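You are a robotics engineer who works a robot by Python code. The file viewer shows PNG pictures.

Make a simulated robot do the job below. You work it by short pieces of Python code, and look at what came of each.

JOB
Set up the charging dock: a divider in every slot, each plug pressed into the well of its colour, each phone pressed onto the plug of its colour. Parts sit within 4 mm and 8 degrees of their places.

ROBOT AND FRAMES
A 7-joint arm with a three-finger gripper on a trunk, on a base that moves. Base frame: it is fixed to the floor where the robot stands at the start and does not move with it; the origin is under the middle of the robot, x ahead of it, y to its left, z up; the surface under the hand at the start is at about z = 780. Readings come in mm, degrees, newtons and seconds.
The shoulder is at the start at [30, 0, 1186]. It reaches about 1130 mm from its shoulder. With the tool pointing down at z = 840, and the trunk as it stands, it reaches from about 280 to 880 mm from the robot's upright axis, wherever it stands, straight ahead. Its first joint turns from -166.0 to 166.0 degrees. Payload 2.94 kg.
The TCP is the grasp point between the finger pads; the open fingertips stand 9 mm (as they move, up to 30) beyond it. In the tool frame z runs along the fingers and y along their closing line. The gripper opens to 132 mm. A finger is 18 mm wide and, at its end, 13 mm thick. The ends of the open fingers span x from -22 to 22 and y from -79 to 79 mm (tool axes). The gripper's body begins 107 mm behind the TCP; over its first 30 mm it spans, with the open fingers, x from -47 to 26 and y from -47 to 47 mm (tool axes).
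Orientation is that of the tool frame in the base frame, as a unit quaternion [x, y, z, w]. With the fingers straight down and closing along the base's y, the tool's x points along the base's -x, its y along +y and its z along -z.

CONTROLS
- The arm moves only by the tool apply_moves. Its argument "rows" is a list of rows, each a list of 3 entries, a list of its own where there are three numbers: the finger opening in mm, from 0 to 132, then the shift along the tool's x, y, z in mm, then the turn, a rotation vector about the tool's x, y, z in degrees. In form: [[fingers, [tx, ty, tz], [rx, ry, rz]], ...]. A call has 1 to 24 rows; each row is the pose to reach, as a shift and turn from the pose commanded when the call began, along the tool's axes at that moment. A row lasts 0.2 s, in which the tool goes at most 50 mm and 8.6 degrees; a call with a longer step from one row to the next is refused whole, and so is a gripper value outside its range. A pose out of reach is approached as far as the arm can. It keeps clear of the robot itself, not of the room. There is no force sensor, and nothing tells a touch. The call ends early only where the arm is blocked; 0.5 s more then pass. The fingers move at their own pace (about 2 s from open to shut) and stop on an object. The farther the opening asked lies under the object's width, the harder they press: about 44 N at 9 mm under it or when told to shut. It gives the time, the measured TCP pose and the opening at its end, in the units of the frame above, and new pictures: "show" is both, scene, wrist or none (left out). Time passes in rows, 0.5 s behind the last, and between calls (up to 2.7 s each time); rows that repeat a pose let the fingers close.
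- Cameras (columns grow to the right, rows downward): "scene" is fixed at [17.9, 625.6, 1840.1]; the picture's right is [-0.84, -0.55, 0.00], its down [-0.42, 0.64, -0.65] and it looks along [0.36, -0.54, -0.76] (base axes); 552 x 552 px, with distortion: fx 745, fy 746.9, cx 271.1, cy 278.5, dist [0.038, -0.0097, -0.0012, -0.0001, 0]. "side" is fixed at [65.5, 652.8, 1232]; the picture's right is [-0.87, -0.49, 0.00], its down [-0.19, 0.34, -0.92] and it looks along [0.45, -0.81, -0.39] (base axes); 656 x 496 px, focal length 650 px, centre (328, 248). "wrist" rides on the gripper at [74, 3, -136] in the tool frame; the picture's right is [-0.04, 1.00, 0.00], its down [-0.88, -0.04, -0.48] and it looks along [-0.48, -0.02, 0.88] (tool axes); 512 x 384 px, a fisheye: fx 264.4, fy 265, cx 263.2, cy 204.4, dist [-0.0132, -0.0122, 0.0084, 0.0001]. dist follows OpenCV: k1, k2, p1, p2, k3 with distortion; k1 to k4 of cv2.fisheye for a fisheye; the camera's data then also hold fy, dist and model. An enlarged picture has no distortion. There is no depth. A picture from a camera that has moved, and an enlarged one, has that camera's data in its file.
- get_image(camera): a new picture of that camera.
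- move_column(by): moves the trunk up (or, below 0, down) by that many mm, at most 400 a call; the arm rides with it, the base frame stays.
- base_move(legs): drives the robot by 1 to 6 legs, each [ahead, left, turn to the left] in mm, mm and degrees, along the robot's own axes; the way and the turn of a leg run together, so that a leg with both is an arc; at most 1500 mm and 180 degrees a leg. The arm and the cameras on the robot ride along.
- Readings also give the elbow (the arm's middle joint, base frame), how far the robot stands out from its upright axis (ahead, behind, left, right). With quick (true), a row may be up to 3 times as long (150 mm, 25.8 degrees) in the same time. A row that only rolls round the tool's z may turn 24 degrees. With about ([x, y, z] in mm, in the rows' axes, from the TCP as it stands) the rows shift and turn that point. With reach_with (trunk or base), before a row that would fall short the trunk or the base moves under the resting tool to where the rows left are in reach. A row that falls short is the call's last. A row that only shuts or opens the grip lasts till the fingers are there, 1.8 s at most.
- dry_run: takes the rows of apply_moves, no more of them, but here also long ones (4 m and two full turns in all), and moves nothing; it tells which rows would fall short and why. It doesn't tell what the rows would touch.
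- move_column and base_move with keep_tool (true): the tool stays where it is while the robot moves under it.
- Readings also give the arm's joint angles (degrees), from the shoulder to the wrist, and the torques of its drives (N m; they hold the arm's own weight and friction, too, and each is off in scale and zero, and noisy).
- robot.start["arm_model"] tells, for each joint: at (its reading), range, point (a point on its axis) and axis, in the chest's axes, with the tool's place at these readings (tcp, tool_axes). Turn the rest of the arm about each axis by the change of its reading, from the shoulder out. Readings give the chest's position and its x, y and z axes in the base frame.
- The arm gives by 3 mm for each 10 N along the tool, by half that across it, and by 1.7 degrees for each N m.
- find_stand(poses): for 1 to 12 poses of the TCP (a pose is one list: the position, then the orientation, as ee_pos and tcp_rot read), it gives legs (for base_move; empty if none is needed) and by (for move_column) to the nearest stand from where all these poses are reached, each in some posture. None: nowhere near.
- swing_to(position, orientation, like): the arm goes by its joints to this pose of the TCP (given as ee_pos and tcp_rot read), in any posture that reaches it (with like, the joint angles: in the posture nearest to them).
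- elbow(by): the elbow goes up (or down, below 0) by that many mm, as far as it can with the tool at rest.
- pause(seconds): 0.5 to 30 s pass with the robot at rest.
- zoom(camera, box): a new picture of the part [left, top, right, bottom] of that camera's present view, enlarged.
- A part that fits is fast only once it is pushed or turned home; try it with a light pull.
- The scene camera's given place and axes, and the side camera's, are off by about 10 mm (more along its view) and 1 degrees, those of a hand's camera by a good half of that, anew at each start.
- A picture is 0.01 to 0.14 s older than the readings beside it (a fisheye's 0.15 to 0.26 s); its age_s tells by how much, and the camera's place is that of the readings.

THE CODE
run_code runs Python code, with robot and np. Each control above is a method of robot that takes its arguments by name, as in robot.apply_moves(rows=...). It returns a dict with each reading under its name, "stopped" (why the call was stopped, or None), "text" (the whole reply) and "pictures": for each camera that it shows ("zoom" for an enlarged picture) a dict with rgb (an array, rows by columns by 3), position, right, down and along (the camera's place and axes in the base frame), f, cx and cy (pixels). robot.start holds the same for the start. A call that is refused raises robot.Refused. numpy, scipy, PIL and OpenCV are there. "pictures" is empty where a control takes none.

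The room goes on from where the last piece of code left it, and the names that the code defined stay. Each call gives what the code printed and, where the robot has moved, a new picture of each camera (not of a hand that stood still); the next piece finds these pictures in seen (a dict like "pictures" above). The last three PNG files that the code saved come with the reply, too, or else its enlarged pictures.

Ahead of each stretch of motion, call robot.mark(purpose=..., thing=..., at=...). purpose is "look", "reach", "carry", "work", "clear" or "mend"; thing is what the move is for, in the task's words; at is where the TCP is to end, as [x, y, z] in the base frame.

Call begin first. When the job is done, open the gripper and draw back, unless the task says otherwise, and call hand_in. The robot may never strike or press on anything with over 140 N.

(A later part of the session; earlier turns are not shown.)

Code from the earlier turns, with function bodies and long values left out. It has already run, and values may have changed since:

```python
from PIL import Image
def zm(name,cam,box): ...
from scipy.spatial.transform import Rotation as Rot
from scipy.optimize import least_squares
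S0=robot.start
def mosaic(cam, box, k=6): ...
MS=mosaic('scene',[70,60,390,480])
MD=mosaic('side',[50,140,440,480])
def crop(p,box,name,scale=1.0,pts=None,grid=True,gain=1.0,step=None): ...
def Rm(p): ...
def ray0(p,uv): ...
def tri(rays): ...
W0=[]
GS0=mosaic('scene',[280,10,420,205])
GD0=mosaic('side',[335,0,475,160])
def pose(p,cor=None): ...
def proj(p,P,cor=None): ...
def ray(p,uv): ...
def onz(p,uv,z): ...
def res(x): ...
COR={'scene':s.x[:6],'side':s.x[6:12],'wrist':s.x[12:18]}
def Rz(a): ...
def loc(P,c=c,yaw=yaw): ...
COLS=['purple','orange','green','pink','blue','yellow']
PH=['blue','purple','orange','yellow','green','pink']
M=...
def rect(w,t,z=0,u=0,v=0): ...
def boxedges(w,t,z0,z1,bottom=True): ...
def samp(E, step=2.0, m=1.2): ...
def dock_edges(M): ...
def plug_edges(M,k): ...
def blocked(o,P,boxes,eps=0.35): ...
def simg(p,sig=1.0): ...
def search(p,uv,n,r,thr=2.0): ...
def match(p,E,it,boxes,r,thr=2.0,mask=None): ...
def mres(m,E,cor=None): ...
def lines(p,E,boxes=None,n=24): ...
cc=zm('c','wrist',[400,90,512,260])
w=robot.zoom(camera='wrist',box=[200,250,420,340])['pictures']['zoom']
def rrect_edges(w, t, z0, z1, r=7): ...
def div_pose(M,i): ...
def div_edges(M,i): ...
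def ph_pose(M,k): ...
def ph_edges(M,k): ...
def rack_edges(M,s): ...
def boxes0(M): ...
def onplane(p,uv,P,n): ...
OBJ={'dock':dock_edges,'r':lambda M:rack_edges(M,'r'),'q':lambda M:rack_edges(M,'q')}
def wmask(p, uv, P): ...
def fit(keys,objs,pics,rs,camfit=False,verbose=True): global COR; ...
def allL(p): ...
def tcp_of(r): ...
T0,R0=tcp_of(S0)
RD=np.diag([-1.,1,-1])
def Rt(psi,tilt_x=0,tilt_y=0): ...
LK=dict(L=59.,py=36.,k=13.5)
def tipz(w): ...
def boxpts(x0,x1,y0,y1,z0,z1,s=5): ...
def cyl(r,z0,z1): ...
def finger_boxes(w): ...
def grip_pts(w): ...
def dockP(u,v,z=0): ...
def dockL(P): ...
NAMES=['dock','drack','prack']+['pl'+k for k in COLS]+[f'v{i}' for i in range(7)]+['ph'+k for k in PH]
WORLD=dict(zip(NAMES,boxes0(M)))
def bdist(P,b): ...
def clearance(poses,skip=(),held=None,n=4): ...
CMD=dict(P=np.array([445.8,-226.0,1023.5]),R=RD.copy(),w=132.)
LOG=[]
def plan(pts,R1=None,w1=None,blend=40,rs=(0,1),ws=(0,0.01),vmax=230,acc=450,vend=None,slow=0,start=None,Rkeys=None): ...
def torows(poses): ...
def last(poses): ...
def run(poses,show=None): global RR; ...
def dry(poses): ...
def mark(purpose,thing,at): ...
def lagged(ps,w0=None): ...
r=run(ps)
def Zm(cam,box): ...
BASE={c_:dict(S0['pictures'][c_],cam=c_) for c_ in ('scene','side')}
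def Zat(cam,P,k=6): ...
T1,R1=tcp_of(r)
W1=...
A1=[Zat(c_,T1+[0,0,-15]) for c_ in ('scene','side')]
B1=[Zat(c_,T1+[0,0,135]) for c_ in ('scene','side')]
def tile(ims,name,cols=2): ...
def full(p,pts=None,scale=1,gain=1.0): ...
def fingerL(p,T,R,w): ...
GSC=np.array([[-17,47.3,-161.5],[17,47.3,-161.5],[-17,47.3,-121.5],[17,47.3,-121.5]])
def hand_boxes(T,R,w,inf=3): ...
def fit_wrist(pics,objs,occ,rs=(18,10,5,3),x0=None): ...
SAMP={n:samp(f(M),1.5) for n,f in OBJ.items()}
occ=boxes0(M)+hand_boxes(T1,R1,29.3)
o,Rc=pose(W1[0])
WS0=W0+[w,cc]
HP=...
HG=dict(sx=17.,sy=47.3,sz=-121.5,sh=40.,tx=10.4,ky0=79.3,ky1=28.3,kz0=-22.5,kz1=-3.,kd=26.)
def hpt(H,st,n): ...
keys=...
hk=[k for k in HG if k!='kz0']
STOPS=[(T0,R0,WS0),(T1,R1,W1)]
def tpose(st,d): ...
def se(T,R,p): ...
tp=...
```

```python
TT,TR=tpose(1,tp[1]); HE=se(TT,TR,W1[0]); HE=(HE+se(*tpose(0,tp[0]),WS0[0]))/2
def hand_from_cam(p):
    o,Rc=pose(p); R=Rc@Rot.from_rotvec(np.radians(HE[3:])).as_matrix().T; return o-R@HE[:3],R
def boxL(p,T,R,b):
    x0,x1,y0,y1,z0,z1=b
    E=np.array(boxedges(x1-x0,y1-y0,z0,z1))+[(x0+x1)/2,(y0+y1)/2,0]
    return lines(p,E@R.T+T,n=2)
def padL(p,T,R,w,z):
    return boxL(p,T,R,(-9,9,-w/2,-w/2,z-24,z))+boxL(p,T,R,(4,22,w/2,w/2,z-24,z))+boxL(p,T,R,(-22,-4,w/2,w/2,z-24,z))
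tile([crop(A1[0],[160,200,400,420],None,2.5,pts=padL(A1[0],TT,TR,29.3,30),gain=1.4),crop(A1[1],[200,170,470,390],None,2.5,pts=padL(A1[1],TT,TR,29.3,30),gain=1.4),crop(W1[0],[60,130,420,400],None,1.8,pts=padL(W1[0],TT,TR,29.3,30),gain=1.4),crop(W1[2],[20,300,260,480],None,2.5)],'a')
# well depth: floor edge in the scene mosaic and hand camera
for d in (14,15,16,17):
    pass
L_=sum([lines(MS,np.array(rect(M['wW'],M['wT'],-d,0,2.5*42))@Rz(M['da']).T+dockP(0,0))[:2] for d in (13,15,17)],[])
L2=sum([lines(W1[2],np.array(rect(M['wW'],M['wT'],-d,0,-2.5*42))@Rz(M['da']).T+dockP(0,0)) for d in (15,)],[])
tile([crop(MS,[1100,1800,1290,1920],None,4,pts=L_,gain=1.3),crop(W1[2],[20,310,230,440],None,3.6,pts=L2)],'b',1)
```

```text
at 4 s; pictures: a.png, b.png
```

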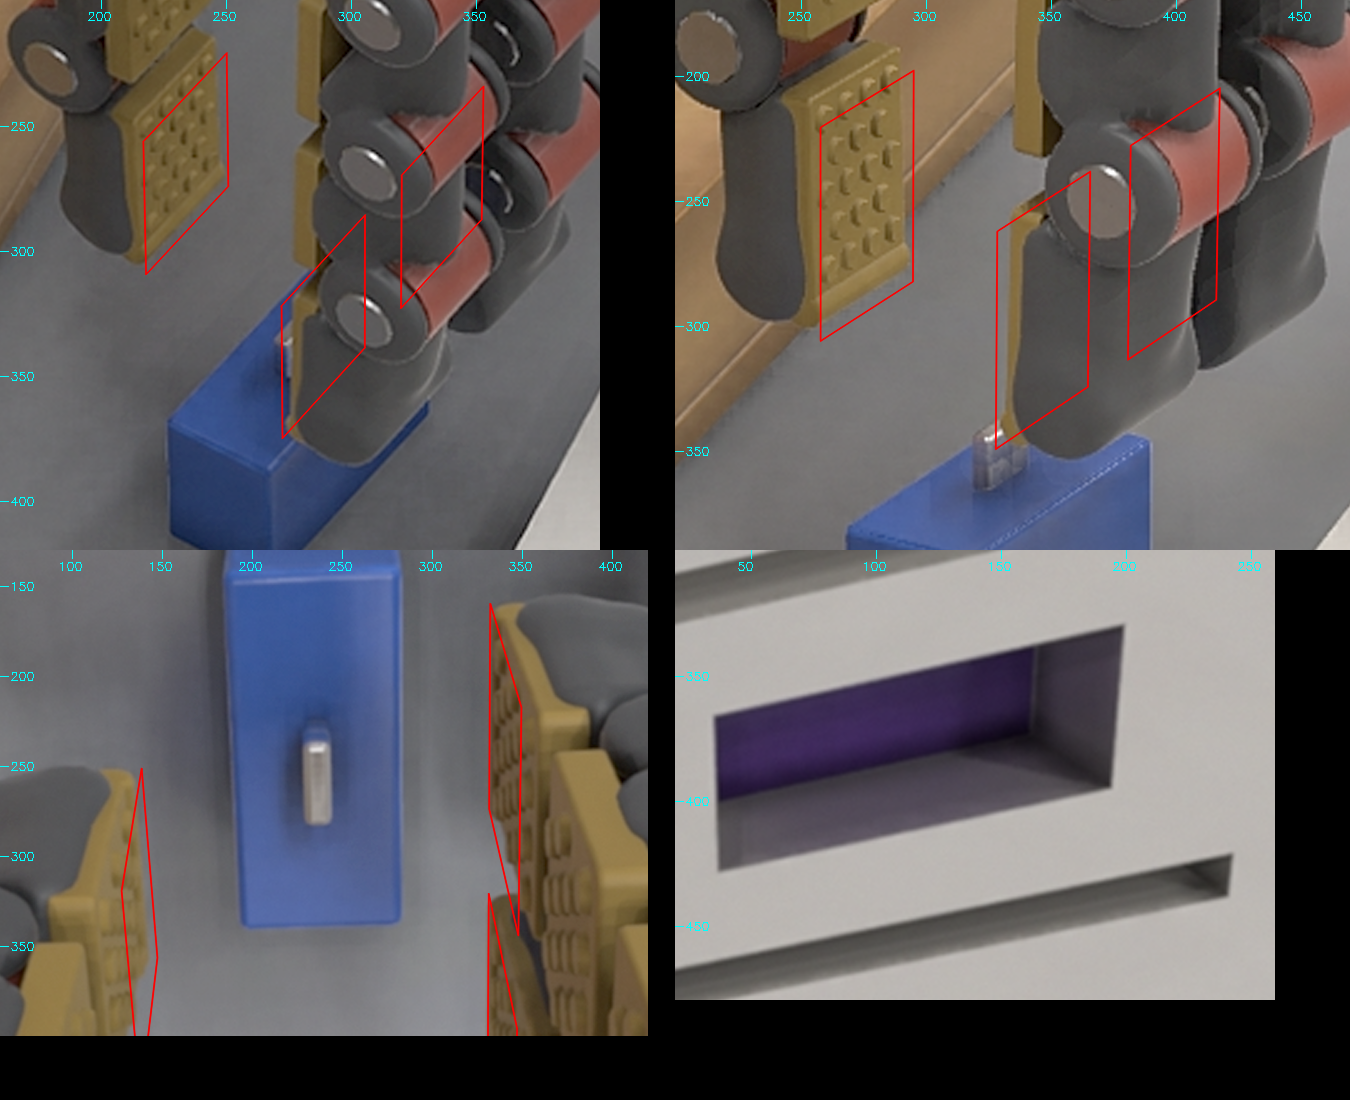

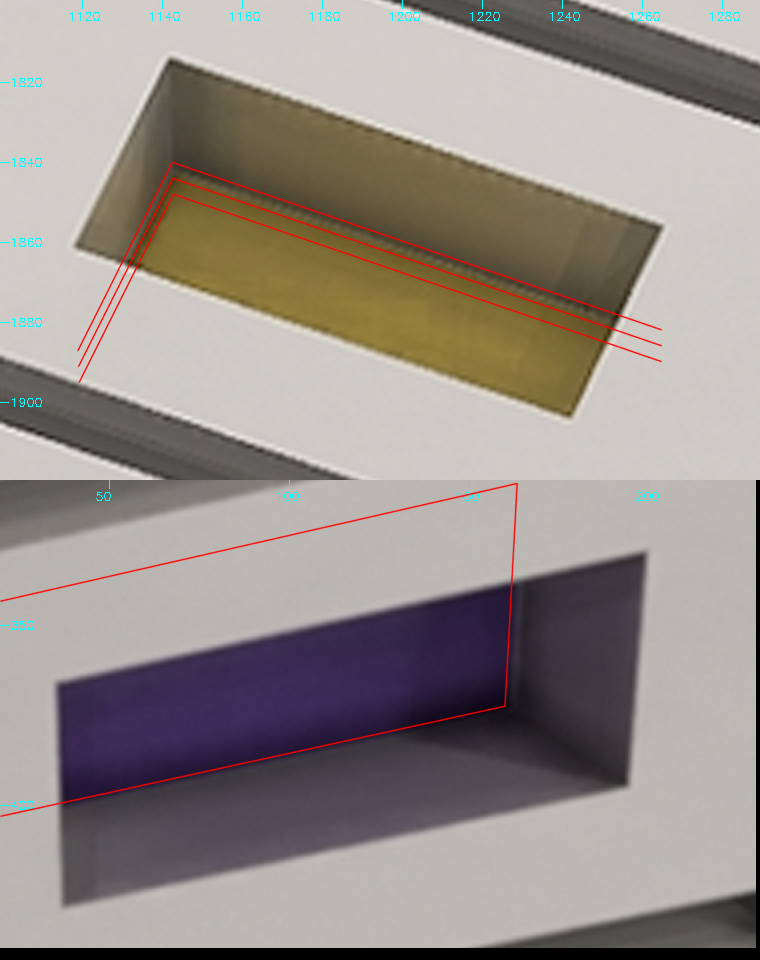

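```python
LK.update(L=60.3,py=33.5,k=13.4); print([(w_,round(float(tipz(w_)),1)) for w_ in (0,3,8,15,22,29.3,45)])
M['yellowW']=69.75; M['yellowu']=0.15
WORLD.update(zip(NAMES,boxes0(M)))
OFF=TT-CMD['P']; OFFLOG=[(CMD['P'].copy(),CMD['R'].copy(),OFF.copy(),np.degrees(Rot.from_matrix(TR@CMD['R'].T).as_rotvec()))]
print(OFFLOG[-1][2:])
k='blue'; R=Rt(M[k+'a']); G=np.array([M[k+'x'],M[k+'y'],795.5+28.2])
ps=plan([G-OFF],R,30,vmax=70); ps+=[(ps[-1][0],R,30),(ps[-1][0],R,6)]
r=run(ps)
A2=[Zat(c_,G+[0,0,-20]) for c_ in ('scene','side')]; W2=[Zm('wrist',b) for b in ([215,130,330,245],[310,80,430,200],[380,80,480,200],[350,190,460,320],[60,0,200,130],[90,100,220,230])]
tile([crop(A2[0],[160,160,400,400],None,2.5,gain=1.4),crop(A2[1],[200,140,470,380],None,2.5,gain=1.4),full(W2[0])],'a')
```

```text
[(0, 26.7), (3, 27.3), (8, 28.0), (15, 28.9), (22, 29.5), (29.3, 29.9), (45, 30.1)]
(array([-0.5 ,  2.06,  1.43]), array([ 0.23, -0.34,  0.08]))
t=5.8 n=5 pos [ 531.4 -153.5  824.8] err [-2.74  1.72  2.53] rot err [ 0.16 -0.   -0.23] w 16.2 stopped None
at 6 s; pictures: scene, wrist, side, a.png
```

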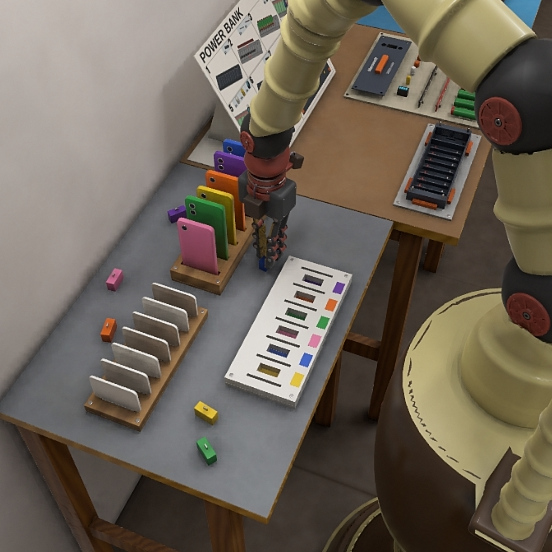

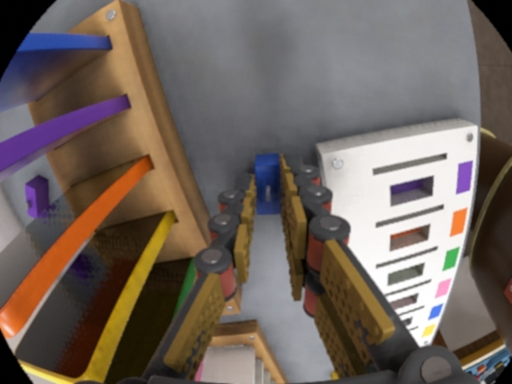

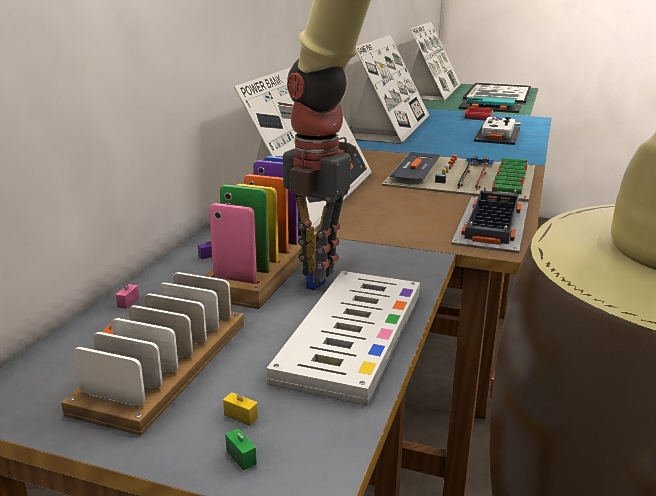

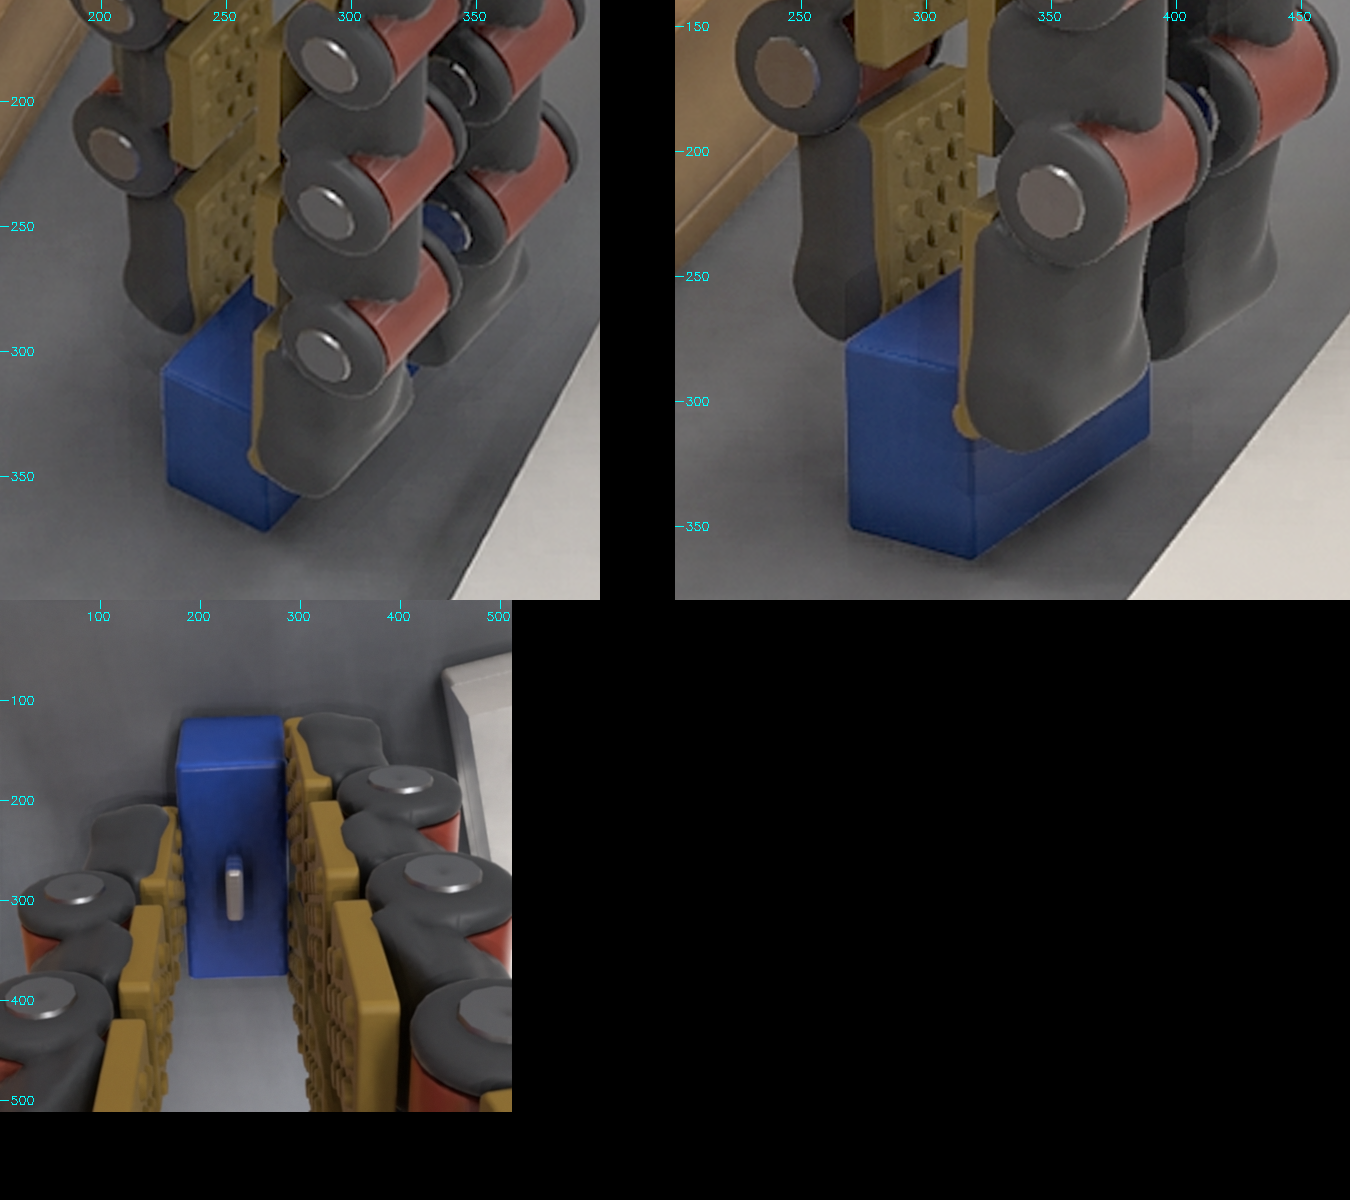

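```python
COR['w']=np.zeros(6)
RHE=Rot.from_rotvec(np.radians(HE[3:])).as_matrix()
def setcam(p,T,R):
    p['cam']='w'; p['position']=T+R@HE[:3]; p['_R']=R@RHE; p.pop('dp',None)
STATIC=set(OBJ)
def locate(pics,w,extra=(),T=None,R=None,rs=(16,9,5,3),skip=()):
    T=CMD['P']+OFF if T is None else T; R=CMD['R'] if R is None else R
    for p in pics: setcam(p,T,R)
    occ=[b for n,b in WORLD.items() if n not in ('wall','table','poster') and n not in skip]+hand_boxes(T,R,w)+list(extra)
    x,n,med,sd=fit_wrist(pics,[n for n in STATIC if n not in skip],occ,rs)
    T,R=hand_from_cam(pics[0])
    for p in pics: setcam(p,T,R)
    off=T-CMD['P']; rv=np.degrees(Rot.from_matrix(R@CMD['R'].T).as_rotvec())
    OFFLOG.append((CMD['P'].copy(),CMD['R'].copy(),off,rv))
    print('hand',T,'off',off,'rot',rv,'n',n,'med %.2f'%med)
    return T,R
def fit_part(E0,P,R,pics,occf,rs=(10,6,3),step=0.8,prior=(.05,.05,.05,.3,.3,.3),thr=2.5):
    it=samp(E0,step,1.0); x=np.zeros(6)
    pz=lambda x:(P+x[:3],Rot.from_rotvec(np.radians(x[3:])).as_matrix()@R)
    def EE(x): p_,r_=pz(x); return E0@r_.T+p_
    for r_ in rs:
        occ=occf(*pz(x)); ms=[m for m in (match(p,EE(x),it,occ,r_,thr=thr) for p in pics) if m]
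        s=least_squares(lambda x:np.concatenate([mres(m,EE(x)) for m in ms]+[x*prior]),x,loss='cauchy',f_scale=max(0.7,r_/6),max_nfev=25); x=s.x
    info=[(m['p']['cam'],len(m['i']),round(float(np.median(np.abs(mres(m,EE(x))))),2)) for m in ms]
    return *pz(x),info,ms
PLE=np.array(boxedges(35.5,15.75,0,20.6))
def plug_box(P,R): return (P+R[:,2]*10.3,R,[17.75,7.87,10.3])
def wocc(skip=()): return [b for n,b in WORLD.items() if n not in ('wall','table','poster') and n not in skip]
STATIC.discard('plblue')
T2,R2=locate(W2,16)
P,Rp,info,ms=fit_part(PLE,np.array([M['bluex'],M['bluey'],780]),Rz(M['bluea']),A2+[W2[0]],lambda P,R:wocc(['plblue'])+[plug_box(P,R)]+hand_boxes(T2,R2,16.6,0.3))
print(P,Rot.from_matrix(Rp).as_euler('ZYX',degrees=True),info,'in hand',(P-T2)@R2)
def dots(ms,p): return [q for m in ms if m['p'] is p for q in m['q']]
def partL(p,E0,P,R,occ): return lines(p,E0@R.T+P,occ)
occ=[plug_box(P,Rp)]
tile([crop(A2[0],[200,240,340,400],None,4,gain=1.4,pts=partL(A2[0],PLE,P,Rp,occ)+padL(A2[0],T2,R2,16,28.2)),crop(A2[1],[240,220,410,380],None,4,gain=1.4,pts=partL(A2[1],PLE,P,Rp,occ)+padL(A2[1],T2,R2,16,28.2)),crop(W2[0],[100,90,400,400],None,2,pts=partL(W2[0],PLE,P,Rp,occ)+padL(W2[0],T2,R2,16,28.2))],'a')
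```

```text
hand [ 532.76 -153.93  824.77] off [-1.38  1.3   2.49] rot [ 0.31 -0.31 -0.17] n 1438 med 0.20
[ 532.6  -153.3   779.97] [88.11  0.97  1.94] [('scene', 93, 0.53), ('side', 142, 0.61), ('w', 248, 0.49)] in hand [-0.38  0.41 44.8 ]
at 6 s; pictures: a.png
```

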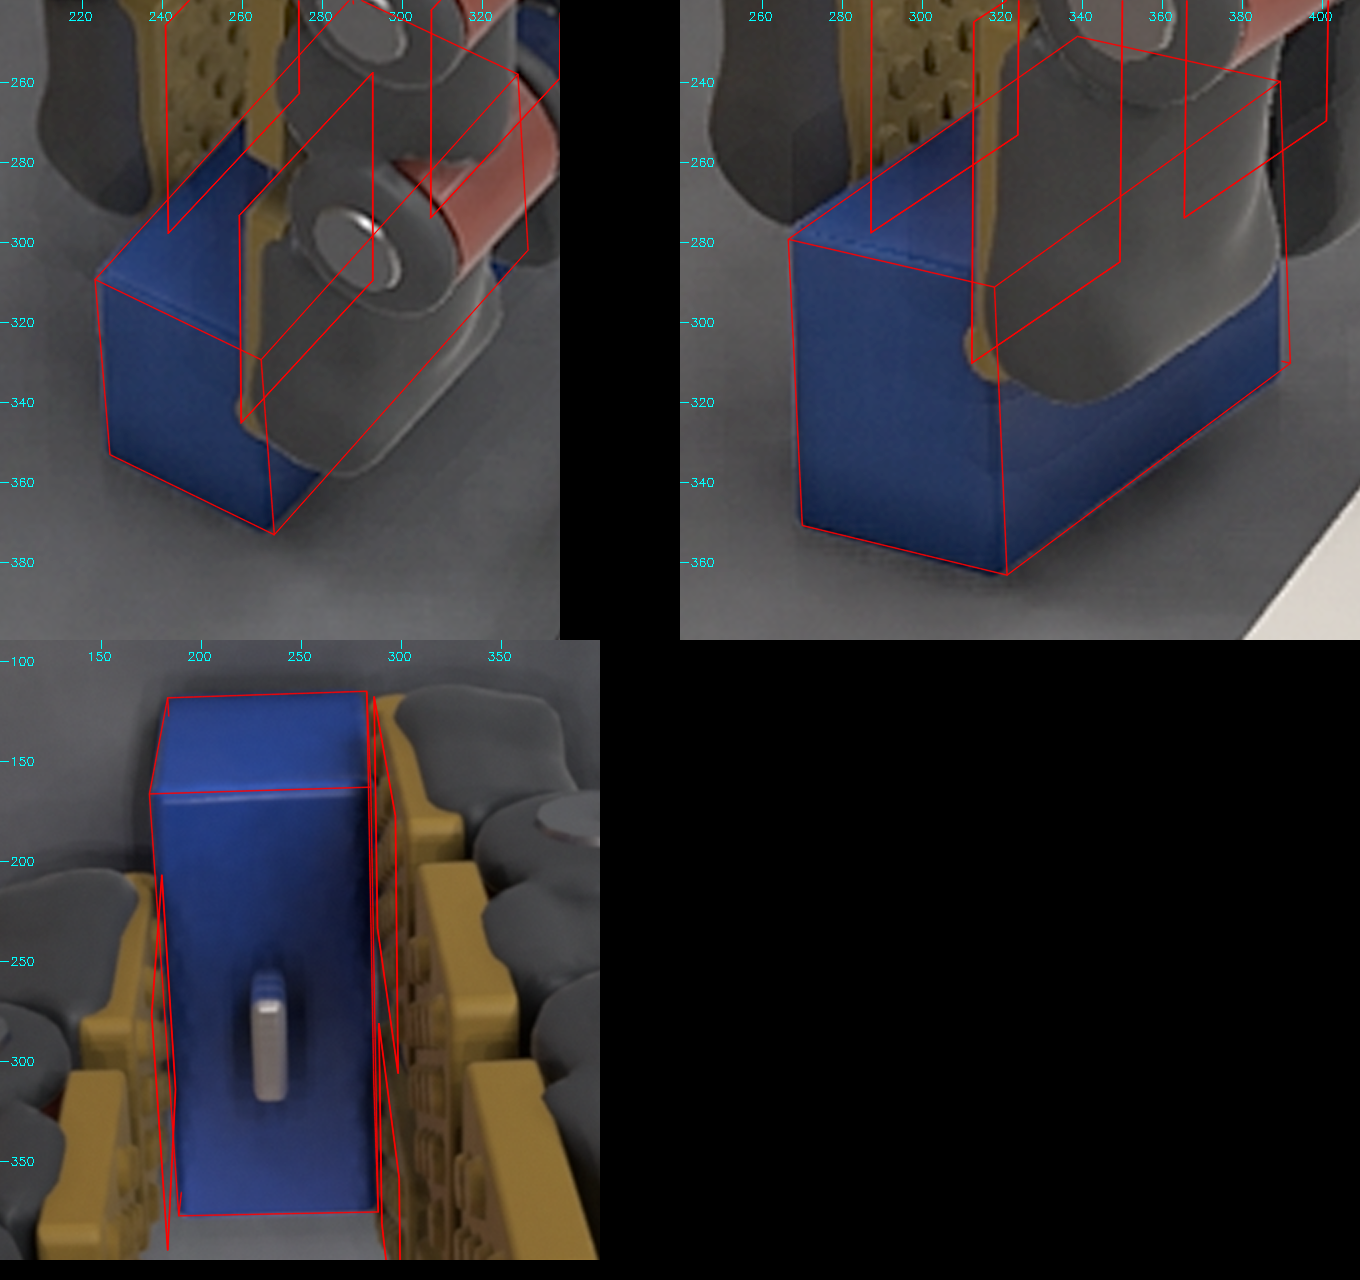

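```python
def rbox(w,t,z0,z1,r):
    # rounded box: inner edges with their two face normals
    h=np.array([w/2-r,t/2-r,(z1-z0)/2-r]); c0=np.array([0,0,(z0+z1)/2]); out=[]
    for ax in range(3):
        i,j=[a for a in range(3) if a!=ax]
        for si in (-1,1):
            for sj in (-1,1):
                n1=np.eye(3)[i]*si; n2=np.eye(3)[j]*sj; m=c0+n1*h[i]+n2*h[j]; d=np.eye(3)[ax]*h[ax]
                out.append([m-d,m+d,n1,n2])
    return np.array(out),r
def redges(mod,P,R,o):
    A,r=mod; ol=(o-P)@R; mid=(A[:,0]+A[:,1])/2; v=ol-mid
    a=(v*A[:,2]).sum(1); b=(v*A[:,3]).sum(1); nn=np.hypot(a,b); a=a/nn; b=b/nn
    c1=np.where((a>0)&(b>0),.7071,np.where(a>0,-b,np.where(b>0,b,.7071))); c2=np.where((a>0)&(b>0),.7071,np.where(a>0,a,np.where(b>0,-a,.7071)))
    n=A[:,2]*c1[:,None]+A[:,3]*c2[:,None]
    rr=np.broadcast_to(r,len(A))[:,None]
    E=A[:,:2]+(rr*n)[:,None,:]
    return E@R.T+P,(a>0)|(b>0),(a>0)&(b>0)
def fit_part(mod,P,R,pics,occf,rs=(10,6,3),step=0.8,prior=(.05,.05,.05,.3,.3,.3),thr=2.5,inner=0.5):
    it=samp(mod[0][:,:2],step,0.8); x=np.zeros(6)
    pz=lambda x:(P+x[:3],Rot.from_rotvec(np.radians(x[3:])).as_matrix()@R)
    O=[pose(p)[0] for p in pics]
    for r_ in rs:
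        occ=occf(*pz(x)); ms=[]
        for p,o in zip(pics,O):
            E,vis,inn=redges(mod,*pz(x),o); k=vis[it[0]]
            m=match(p,E,(it[0][k],it[1][k]),occ,r_,thr=thr)
            if m: m['o']=o; m['w']=np.where(inn[m['i']],inner,1.0); ms.append(m)
        def f(x):
            pr=pz(x); return np.concatenate([mres(m,redges(mod,*pr,m['o'])[0])*m['w'] for m in ms]+[x*prior])
        s=least_squares(f,x,loss='cauchy',f_scale=max(0.6,r_/6),max_nfev=25); x=s.x
    info=[(m['p']['cam'],len(m['i']),round(float(np.median(np.abs(mres(m,redges(mod,*pz(x),m['o'])[0])))),2)) for m in ms]
    return *pz(x),info,ms
def partL(p,mod,P,R,occ=None):
    E,vis,_=redges(mod,P,R,pose(p)[0]); return lines(p,E[vis],occ)
for r_ in (0.3,0.6,1.0):
  for hh in (20.6,21):
    mod=rbox(36,16,0,hh,r_); out=[]
    for k in ('yellow','green'):
        P_,R_,info,ms=fit_part(mod,np.array([M[k+'x'],M[k+'y'],780]),Rz(M[k+'a']),[MS,MD],lambda P,R:[],rs=(4,3))
        out.append((np.round(P_,2),np.round(Rot.from_matrix(R_).as_euler('ZYX',degrees=True),2),[i[2] for i in info]))
    print(r_,hh,out)
def plug_box(P,R): return (P+R[:,2]*10.5,R,[18,8,10.5])
def well(k): return dockP(0,(COLS.index(k)-2.5)*42,0)
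k='blue'; inh=np.array([-0.3,0.3,44.8]); R=Rt(M['da']); Hh=well(k)+[0,0,3]-R@inh
OFF=np.array([-0.8,1.5,1.8])
ps=plan([CMD['P']+[0,0,55],Hh-OFF+[0,0,28],Hh-OFF],R,blend=[40,24],rs=(25,-25),vend=60,slow=8)
print(len(ps),clearance([(P,R_,16) for P,R_,_ in ps],skip=('plblue','table'),held=boxpts(-18,18,-8,8,24,45)))
mark('carry','blue plug',well(k)+[0,0,-14]-R@inh)
r=run(ps)
```

```text
0.3 20.6 [(array([439.79, 174.57, 780.1 ]), array([-1.53, -0.16, -0.23]), [0.36, 0.7]), (array([400.6 , 227.78, 779.34]), array([-26.04,   1.29,   0.17]), [1.06, 0.64])]
0.3 21 [(array([439.84, 174.41, 779.69]), array([-1.59, -0.06, -0.65]), [0.43, 0.3]), (array([400.48, 227.82, 779.41]), array([-26.04,   1.43,  -0.43]), [0.77, 0.62])]
0.6 20.6 [(array([439.9 , 174.45, 779.38]), array([-2.01,  0.62,  0.7 ]), [0.41, 0.78]), (array([400.52, 228.05, 779.51]), array([-26.04,   2.01,   0.66]), [0.71, 0.24])]
0.6 21 [(array([439.99, 174.5 , 779.67]), array([-1.51, -0.42, -0.21]), [0.19, 0.9]), (array([400.49, 227.98, 779.42]), array([-25.96,   1.56,   0.08]), [0.6, 0.39])]
1.0 20.6 [(array([440.14, 174.45, 778.95]), array([-2.15,  0.79,  1.6 ]), [0.34, 0.43]), (array([400.95, 227.72, 779.02]), array([-25.62,   1.11,   0.88]), [0.8, 0.35])]
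1.0 21 [(array([439.76, 174.77, 780.25]), array([-1.33, -0.63, -0.07]), [0.48, 1.5]), (array([400.68, 227.96, 779.27]), array([-25.64,   1.25,   0.58]), [0.72, 0.59])]
13 [(('held', 'dock'), 1.0), (('fingers', 'dock'), 13.0), (('fingers', 'phyellow'), 18.6), (('body', 'phyellow'), 19.2)]
t=9.5 n=13 pos [401.7  18.6 850.7] err [-0.92  2.55  1.71] rot err [-0.03  0.34  0.  ] w 16.2 stopped None
at 10 s; pictures: scene, wrist, side
```

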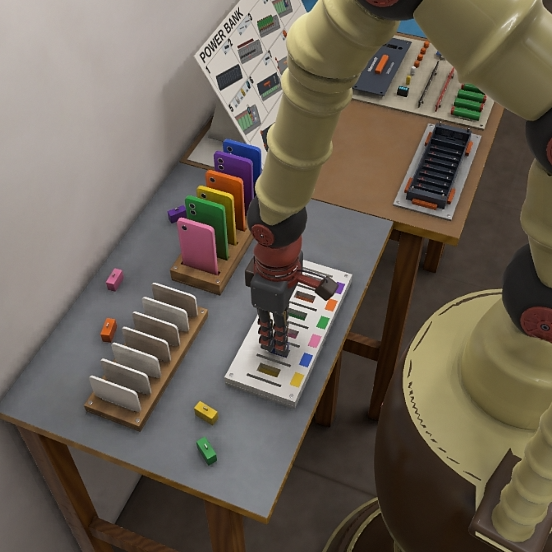

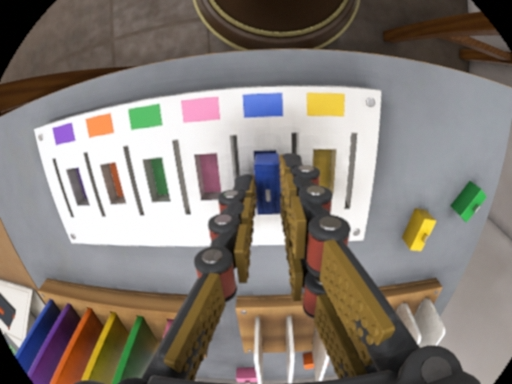

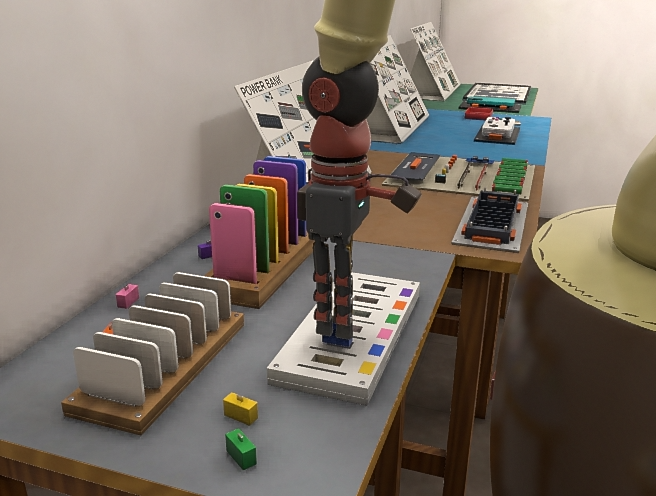

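```python
PLM=rbox(36,16,0,21,0.5)
def align(p,occ,objs=('dock',)):
    # small image shift so that the fixed model fits in this enlargement
    for r_ in (4,2):
        ms=[(n,m) for n in objs for m in [match(p,OBJ[n](M),SAMP[n],occ,r_,thr=4)] if m]
        if not ms: return None
        N=np.concatenate([m['n'] for n,m in ms]); e=np.concatenate([mres(m,OBJ[n](M)) for n,m in ms])
        s=least_squares(lambda d:np.r_[e+N@d,d*0.5],[0,0],loss='cauchy',f_scale=0.4)
        p['cx']+=s.x[0]; p['cy']+=s.x[1]
        if r_==4: d0=s.x.copy()
    return np.round(d0+s.x,2)
WB=([215,130,330,245],[290,75,390,200],[130,80,250,200],[30,100,160,250],[290,150,400,260])
def look(P,wb=WB):
    return [Zat(c_,P) for c_ in ('scene','side')],[Zm('wrist',b) for b in wb]
def eul(R,yaw=None): return Rot.from_matrix(Rz(M['da']).T@R).as_rotvec(degrees=True)
def meas_plug(k,inh,w=16.6,name='a',Pg=None,Rg=None):
    A,W=look(well(k)+[0,0,8])
    T=CMD['P']+OFF; R=CMD['R']; P=T+R@inh if Pg is None else Pg; Rp=R@RD if Rg is None else Rg
    big=(P+[0,0,10.5],Rp,[21,11,13])
    T,R=locate(W,w,extra=[big])
    if Pg is None: P=T+R@inh
    print('align',[align(p,wocc(['pl'+k])+[big]+hand_boxes(T,R,w,3)) for p in A])
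    occf=lambda P,Rp:wocc(['pl'+k])+[plug_box(P,Rp)]+hand_boxes(T,R,w,0.3)
    P,Rp,info,ms=fit_part(PLM,P,Rp,A+[W[0]],occf,rs=(7,4,3))
    print('plug in well frame',(P-well(k))@Rz(M['da']),'rot',eul(Rp),info,'in hand',(P-T)@R)
    ims=[]
    for p,hw in zip(A+[W[0]],(90,110,170)):
        u=proj(p,P+[0,0,10]); occ=[plug_box(P,Rp),WORLD['dock']]
        ims.append(crop(p,[u[0]-hw,u[1]-hw*.8,u[0]+hw,u[1]+hw*.8],None,300/hw,gain=1.3,pts=partL(p,PLM,P,Rp,occ)+lines(p,dock_edges(M),occ)))
    u=proj(A[1],P+[0,0,10]); ims.append(crop(A[1],[u[0]-110,u[1]-88,u[0]+110,u[1]+88],None,300/110,gain=1.3))
    tile(ims,name)
    return dict(P=P,Rp=Rp,T=T,R=R,A=A,W=W)
del WORLD['plblue']
m1=meas_plug('blue',inh)
```

```text
hand [402.39  19.83 850.57] off [-0.24  3.78  1.57] rot [-0.35  0.14  0.15] n 1517 med 0.35
align [array([0.13, 0.06]), array([-0.05,  0.02])]
plug in well frame [0.8  1.96 3.28] rot [2.03 0.1  0.72] [('scene', 16, 1.11), ('side', 95, 0.28), ('w', 212, 0.6)] in hand [-0.3   0.36 44.29]
at 10 s; pictures: a.png
```

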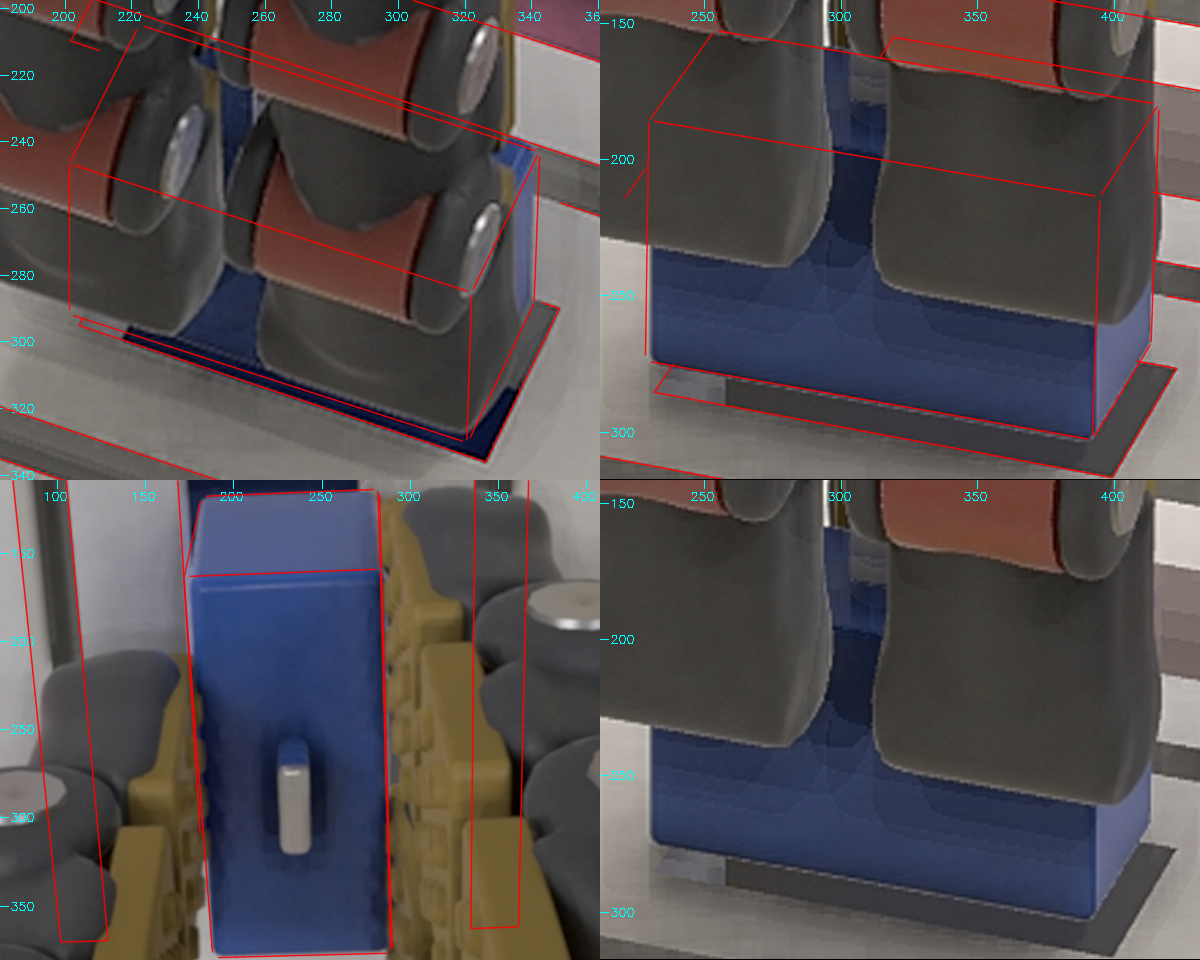

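```python
def corrected(m,Pt,Rt_=None,gain_rot=(1,1,1)):
    # command pose that brings the measured part pose to Pt, upright in the dock's axes
    rv=Rz(M['da'])@(-eul(m['Rp'])*np.array(gain_rot)); dR=Rot.from_rotvec(rv,degrees=True).as_matrix()
    Tn=Pt+dR@(m['T']-m['P'])
    return CMD['P']+(Tn-m['T']),dR@CMD['R']
OFF=m1['T']-CMD['P']
Pn,Rn=corrected(m1,well('blue')+[0,0,1.2],gain_rot=(0.75,0,0.85))
print(Pn-CMD['P'])
mark('work','blue plug',well('blue')+[0,0,-14+44.3])
r=run([(Pn,Rn,CMD['w'])])
inh=(m1['P']-m1['T'])@m1['R']
m2=meas_plug('blue',inh)
```

```text
[-0.65 -0.91 -2.09]
t=10.7 n=1 pos [400.1  17.6 849.3] err [-1.87  2.45  2.4 ] rot err [-0.32 -0.01  0.15] w 16.2 stopped None
hand [402.2   17.5  848.52] off [0.23 2.35 1.62] rot [-0.44  0.06  0.23] n 1531 med 0.35
align [array([0.13, 0.06]), array([-0.05,  0.03])]
plug in well frame [ 0.42 -1.92  0.65] rot [-1.34  0.13 -0.4 ] [('scene', 23, 0.6), ('side', 74, 0.33), ('w', 173, 0.49)] in hand [-0.47  0.03 44.9 ]
at 11 s; pictures: scene, wrist, side, a.png
```

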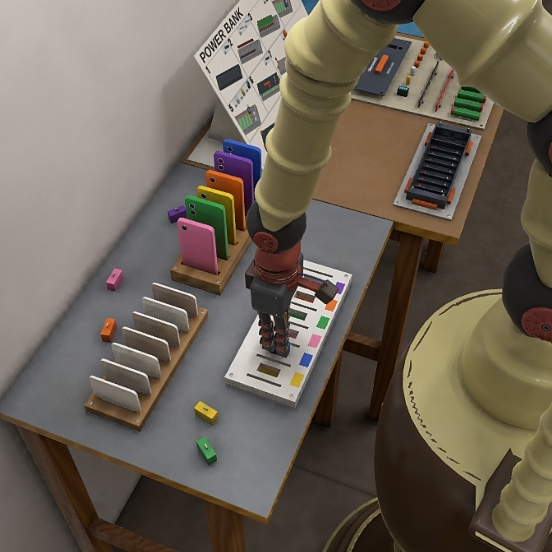

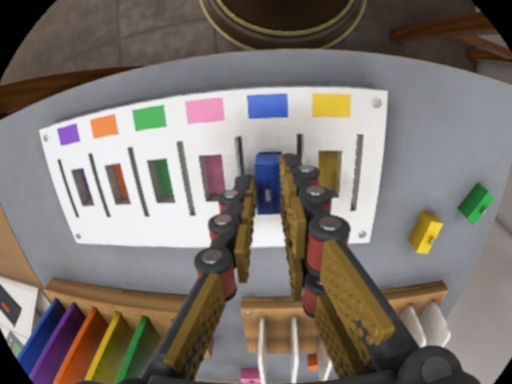

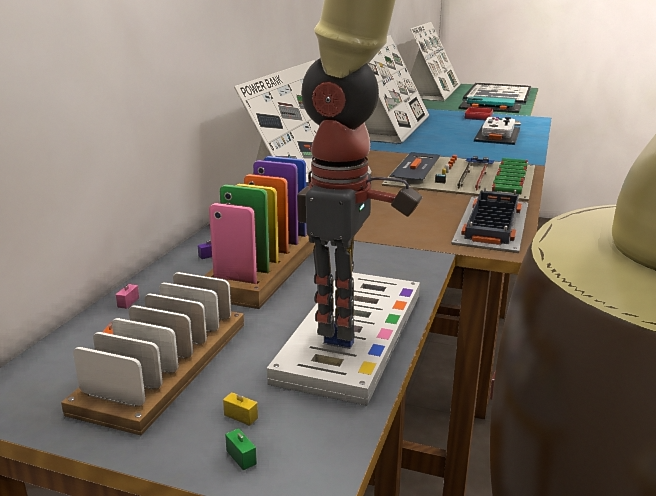

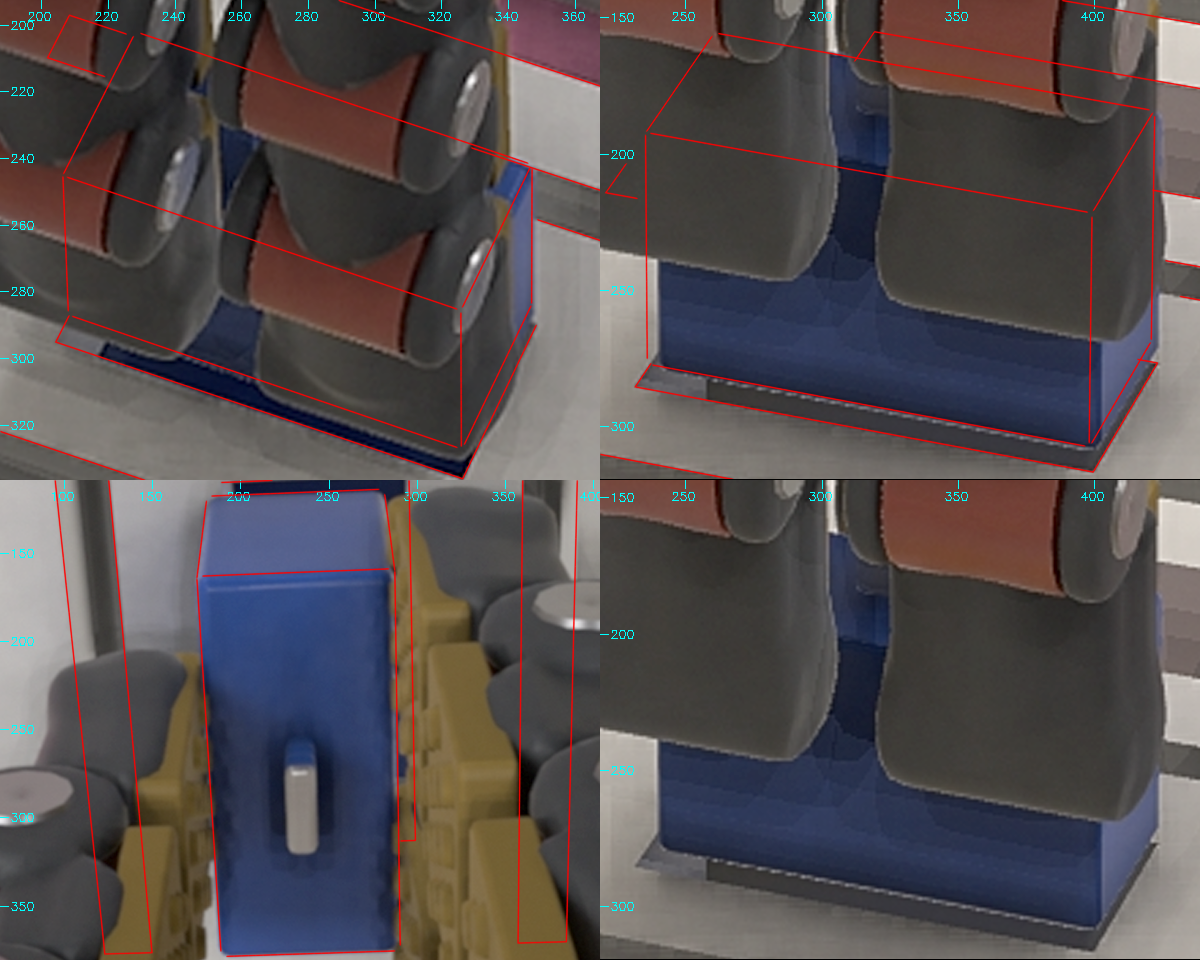

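```python
m2=meas_plug('blue',inh)
print([p['age_s'] for p in m2['A']+m2['W']])
```

```text
hand [402.2   17.5  848.52] off [0.23 2.36 1.62] rot [-0.44  0.06  0.23] n 1532 med 0.35
align [array([0.13, 0.06]), array([-0.05,  0.03])]
plug in well frame [ 0.42 -1.92  0.64] rot [-1.33  0.13 -0.4 ] [('scene', 23, 0.61), ('side', 74, 0.34), ('w', 172, 0.5)] in hand [-0.47  0.03 44.9 ]
[0.103, 0.076, 0.239, 0.239, 0.239, 0.239, 0.239]
at 11 s; pictures: a.png
```

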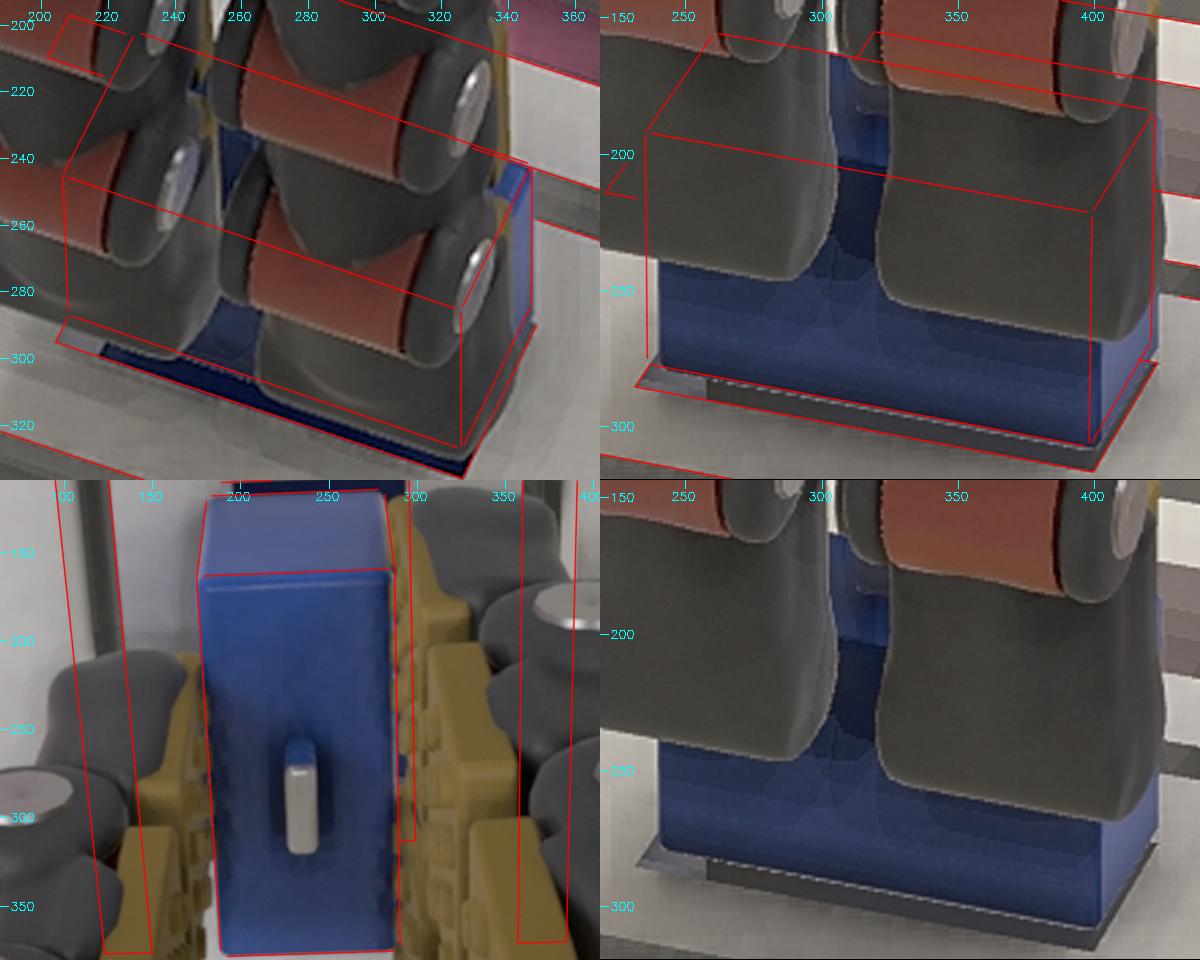

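```python
ims=[]
for m in (m1,m2):
    p=m['W'][0]; occ=[plug_box(m['P'],m['Rp']),WORLD['dock']]
    ims.append(crop(p,[110,20,370,200],None,2.6,gain=1.5)); ims.append(crop(p,[110,20,370,200],None,2.6,gain=1.5,pts=lines(p,dock_edges(M),occ,60)))
tile(ims,'a')
tile([full(p,lines(p,dock_edges(M),wocc())) for p in m2['W'][1:]],'b')
for c_,l in LOG: print(l['time'],l['joint angles'],l['chest position'],l['chest axes'][0],l['chest axes'][2],np.array(l['ee_pos'])-c_['P'],l['joint torques'])
```

```text
3.8 [16.8, 24.0, 34.0, 96.3, 0.6, 25.5, -105.8] [7.1, -1.5, 1185.1] [1.0, 0.0, -0.0047] [0.0047, -0.0003, 1.0] [-0.86  2.5   3.17] [-0.25, -26.98, -21.61, -6.32, -0.01, 0.07, -0.01]
5.8 [17.2, 26.5, 34.9, 94.9, 0.7, 23.6, -105.8] [7.1, -1.5, 1185.1] [1.0, 0.0, -0.0047] [0.0047, -0.0004, 1.0] [-2.74  1.72  2.53] [-0.62, -27.64, -20.93, -5.86, -0.01, 0.05, -0.03]
9.5 [-2.7, 9.4, 42.0, 115.9, 0.1, 12.8, -7.6] [5.1, 1.7, 1184.8] [1.0, 0.0, -0.0037] [0.0037, 0.001, 1.0] [-0.92  2.55  1.71] [-1.17, -18.83, -17.96, -3.99, -0.04, -0.05, -0.04]
10.7 [-3.8, 8.9, 42.7, 115.9, -7.6, 12.4, 1.6] [5.0, 1.8, 1184.9] [1.0, 0.0, -0.0037] [0.0037, 0.0011, 1.0] [-1.87  2.45  2.4 ] [-0.57, -20.02, -18.63, -3.32, -0.02, -0.23, -0.03]
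at 11 s; pictures: a.png, b.png
```

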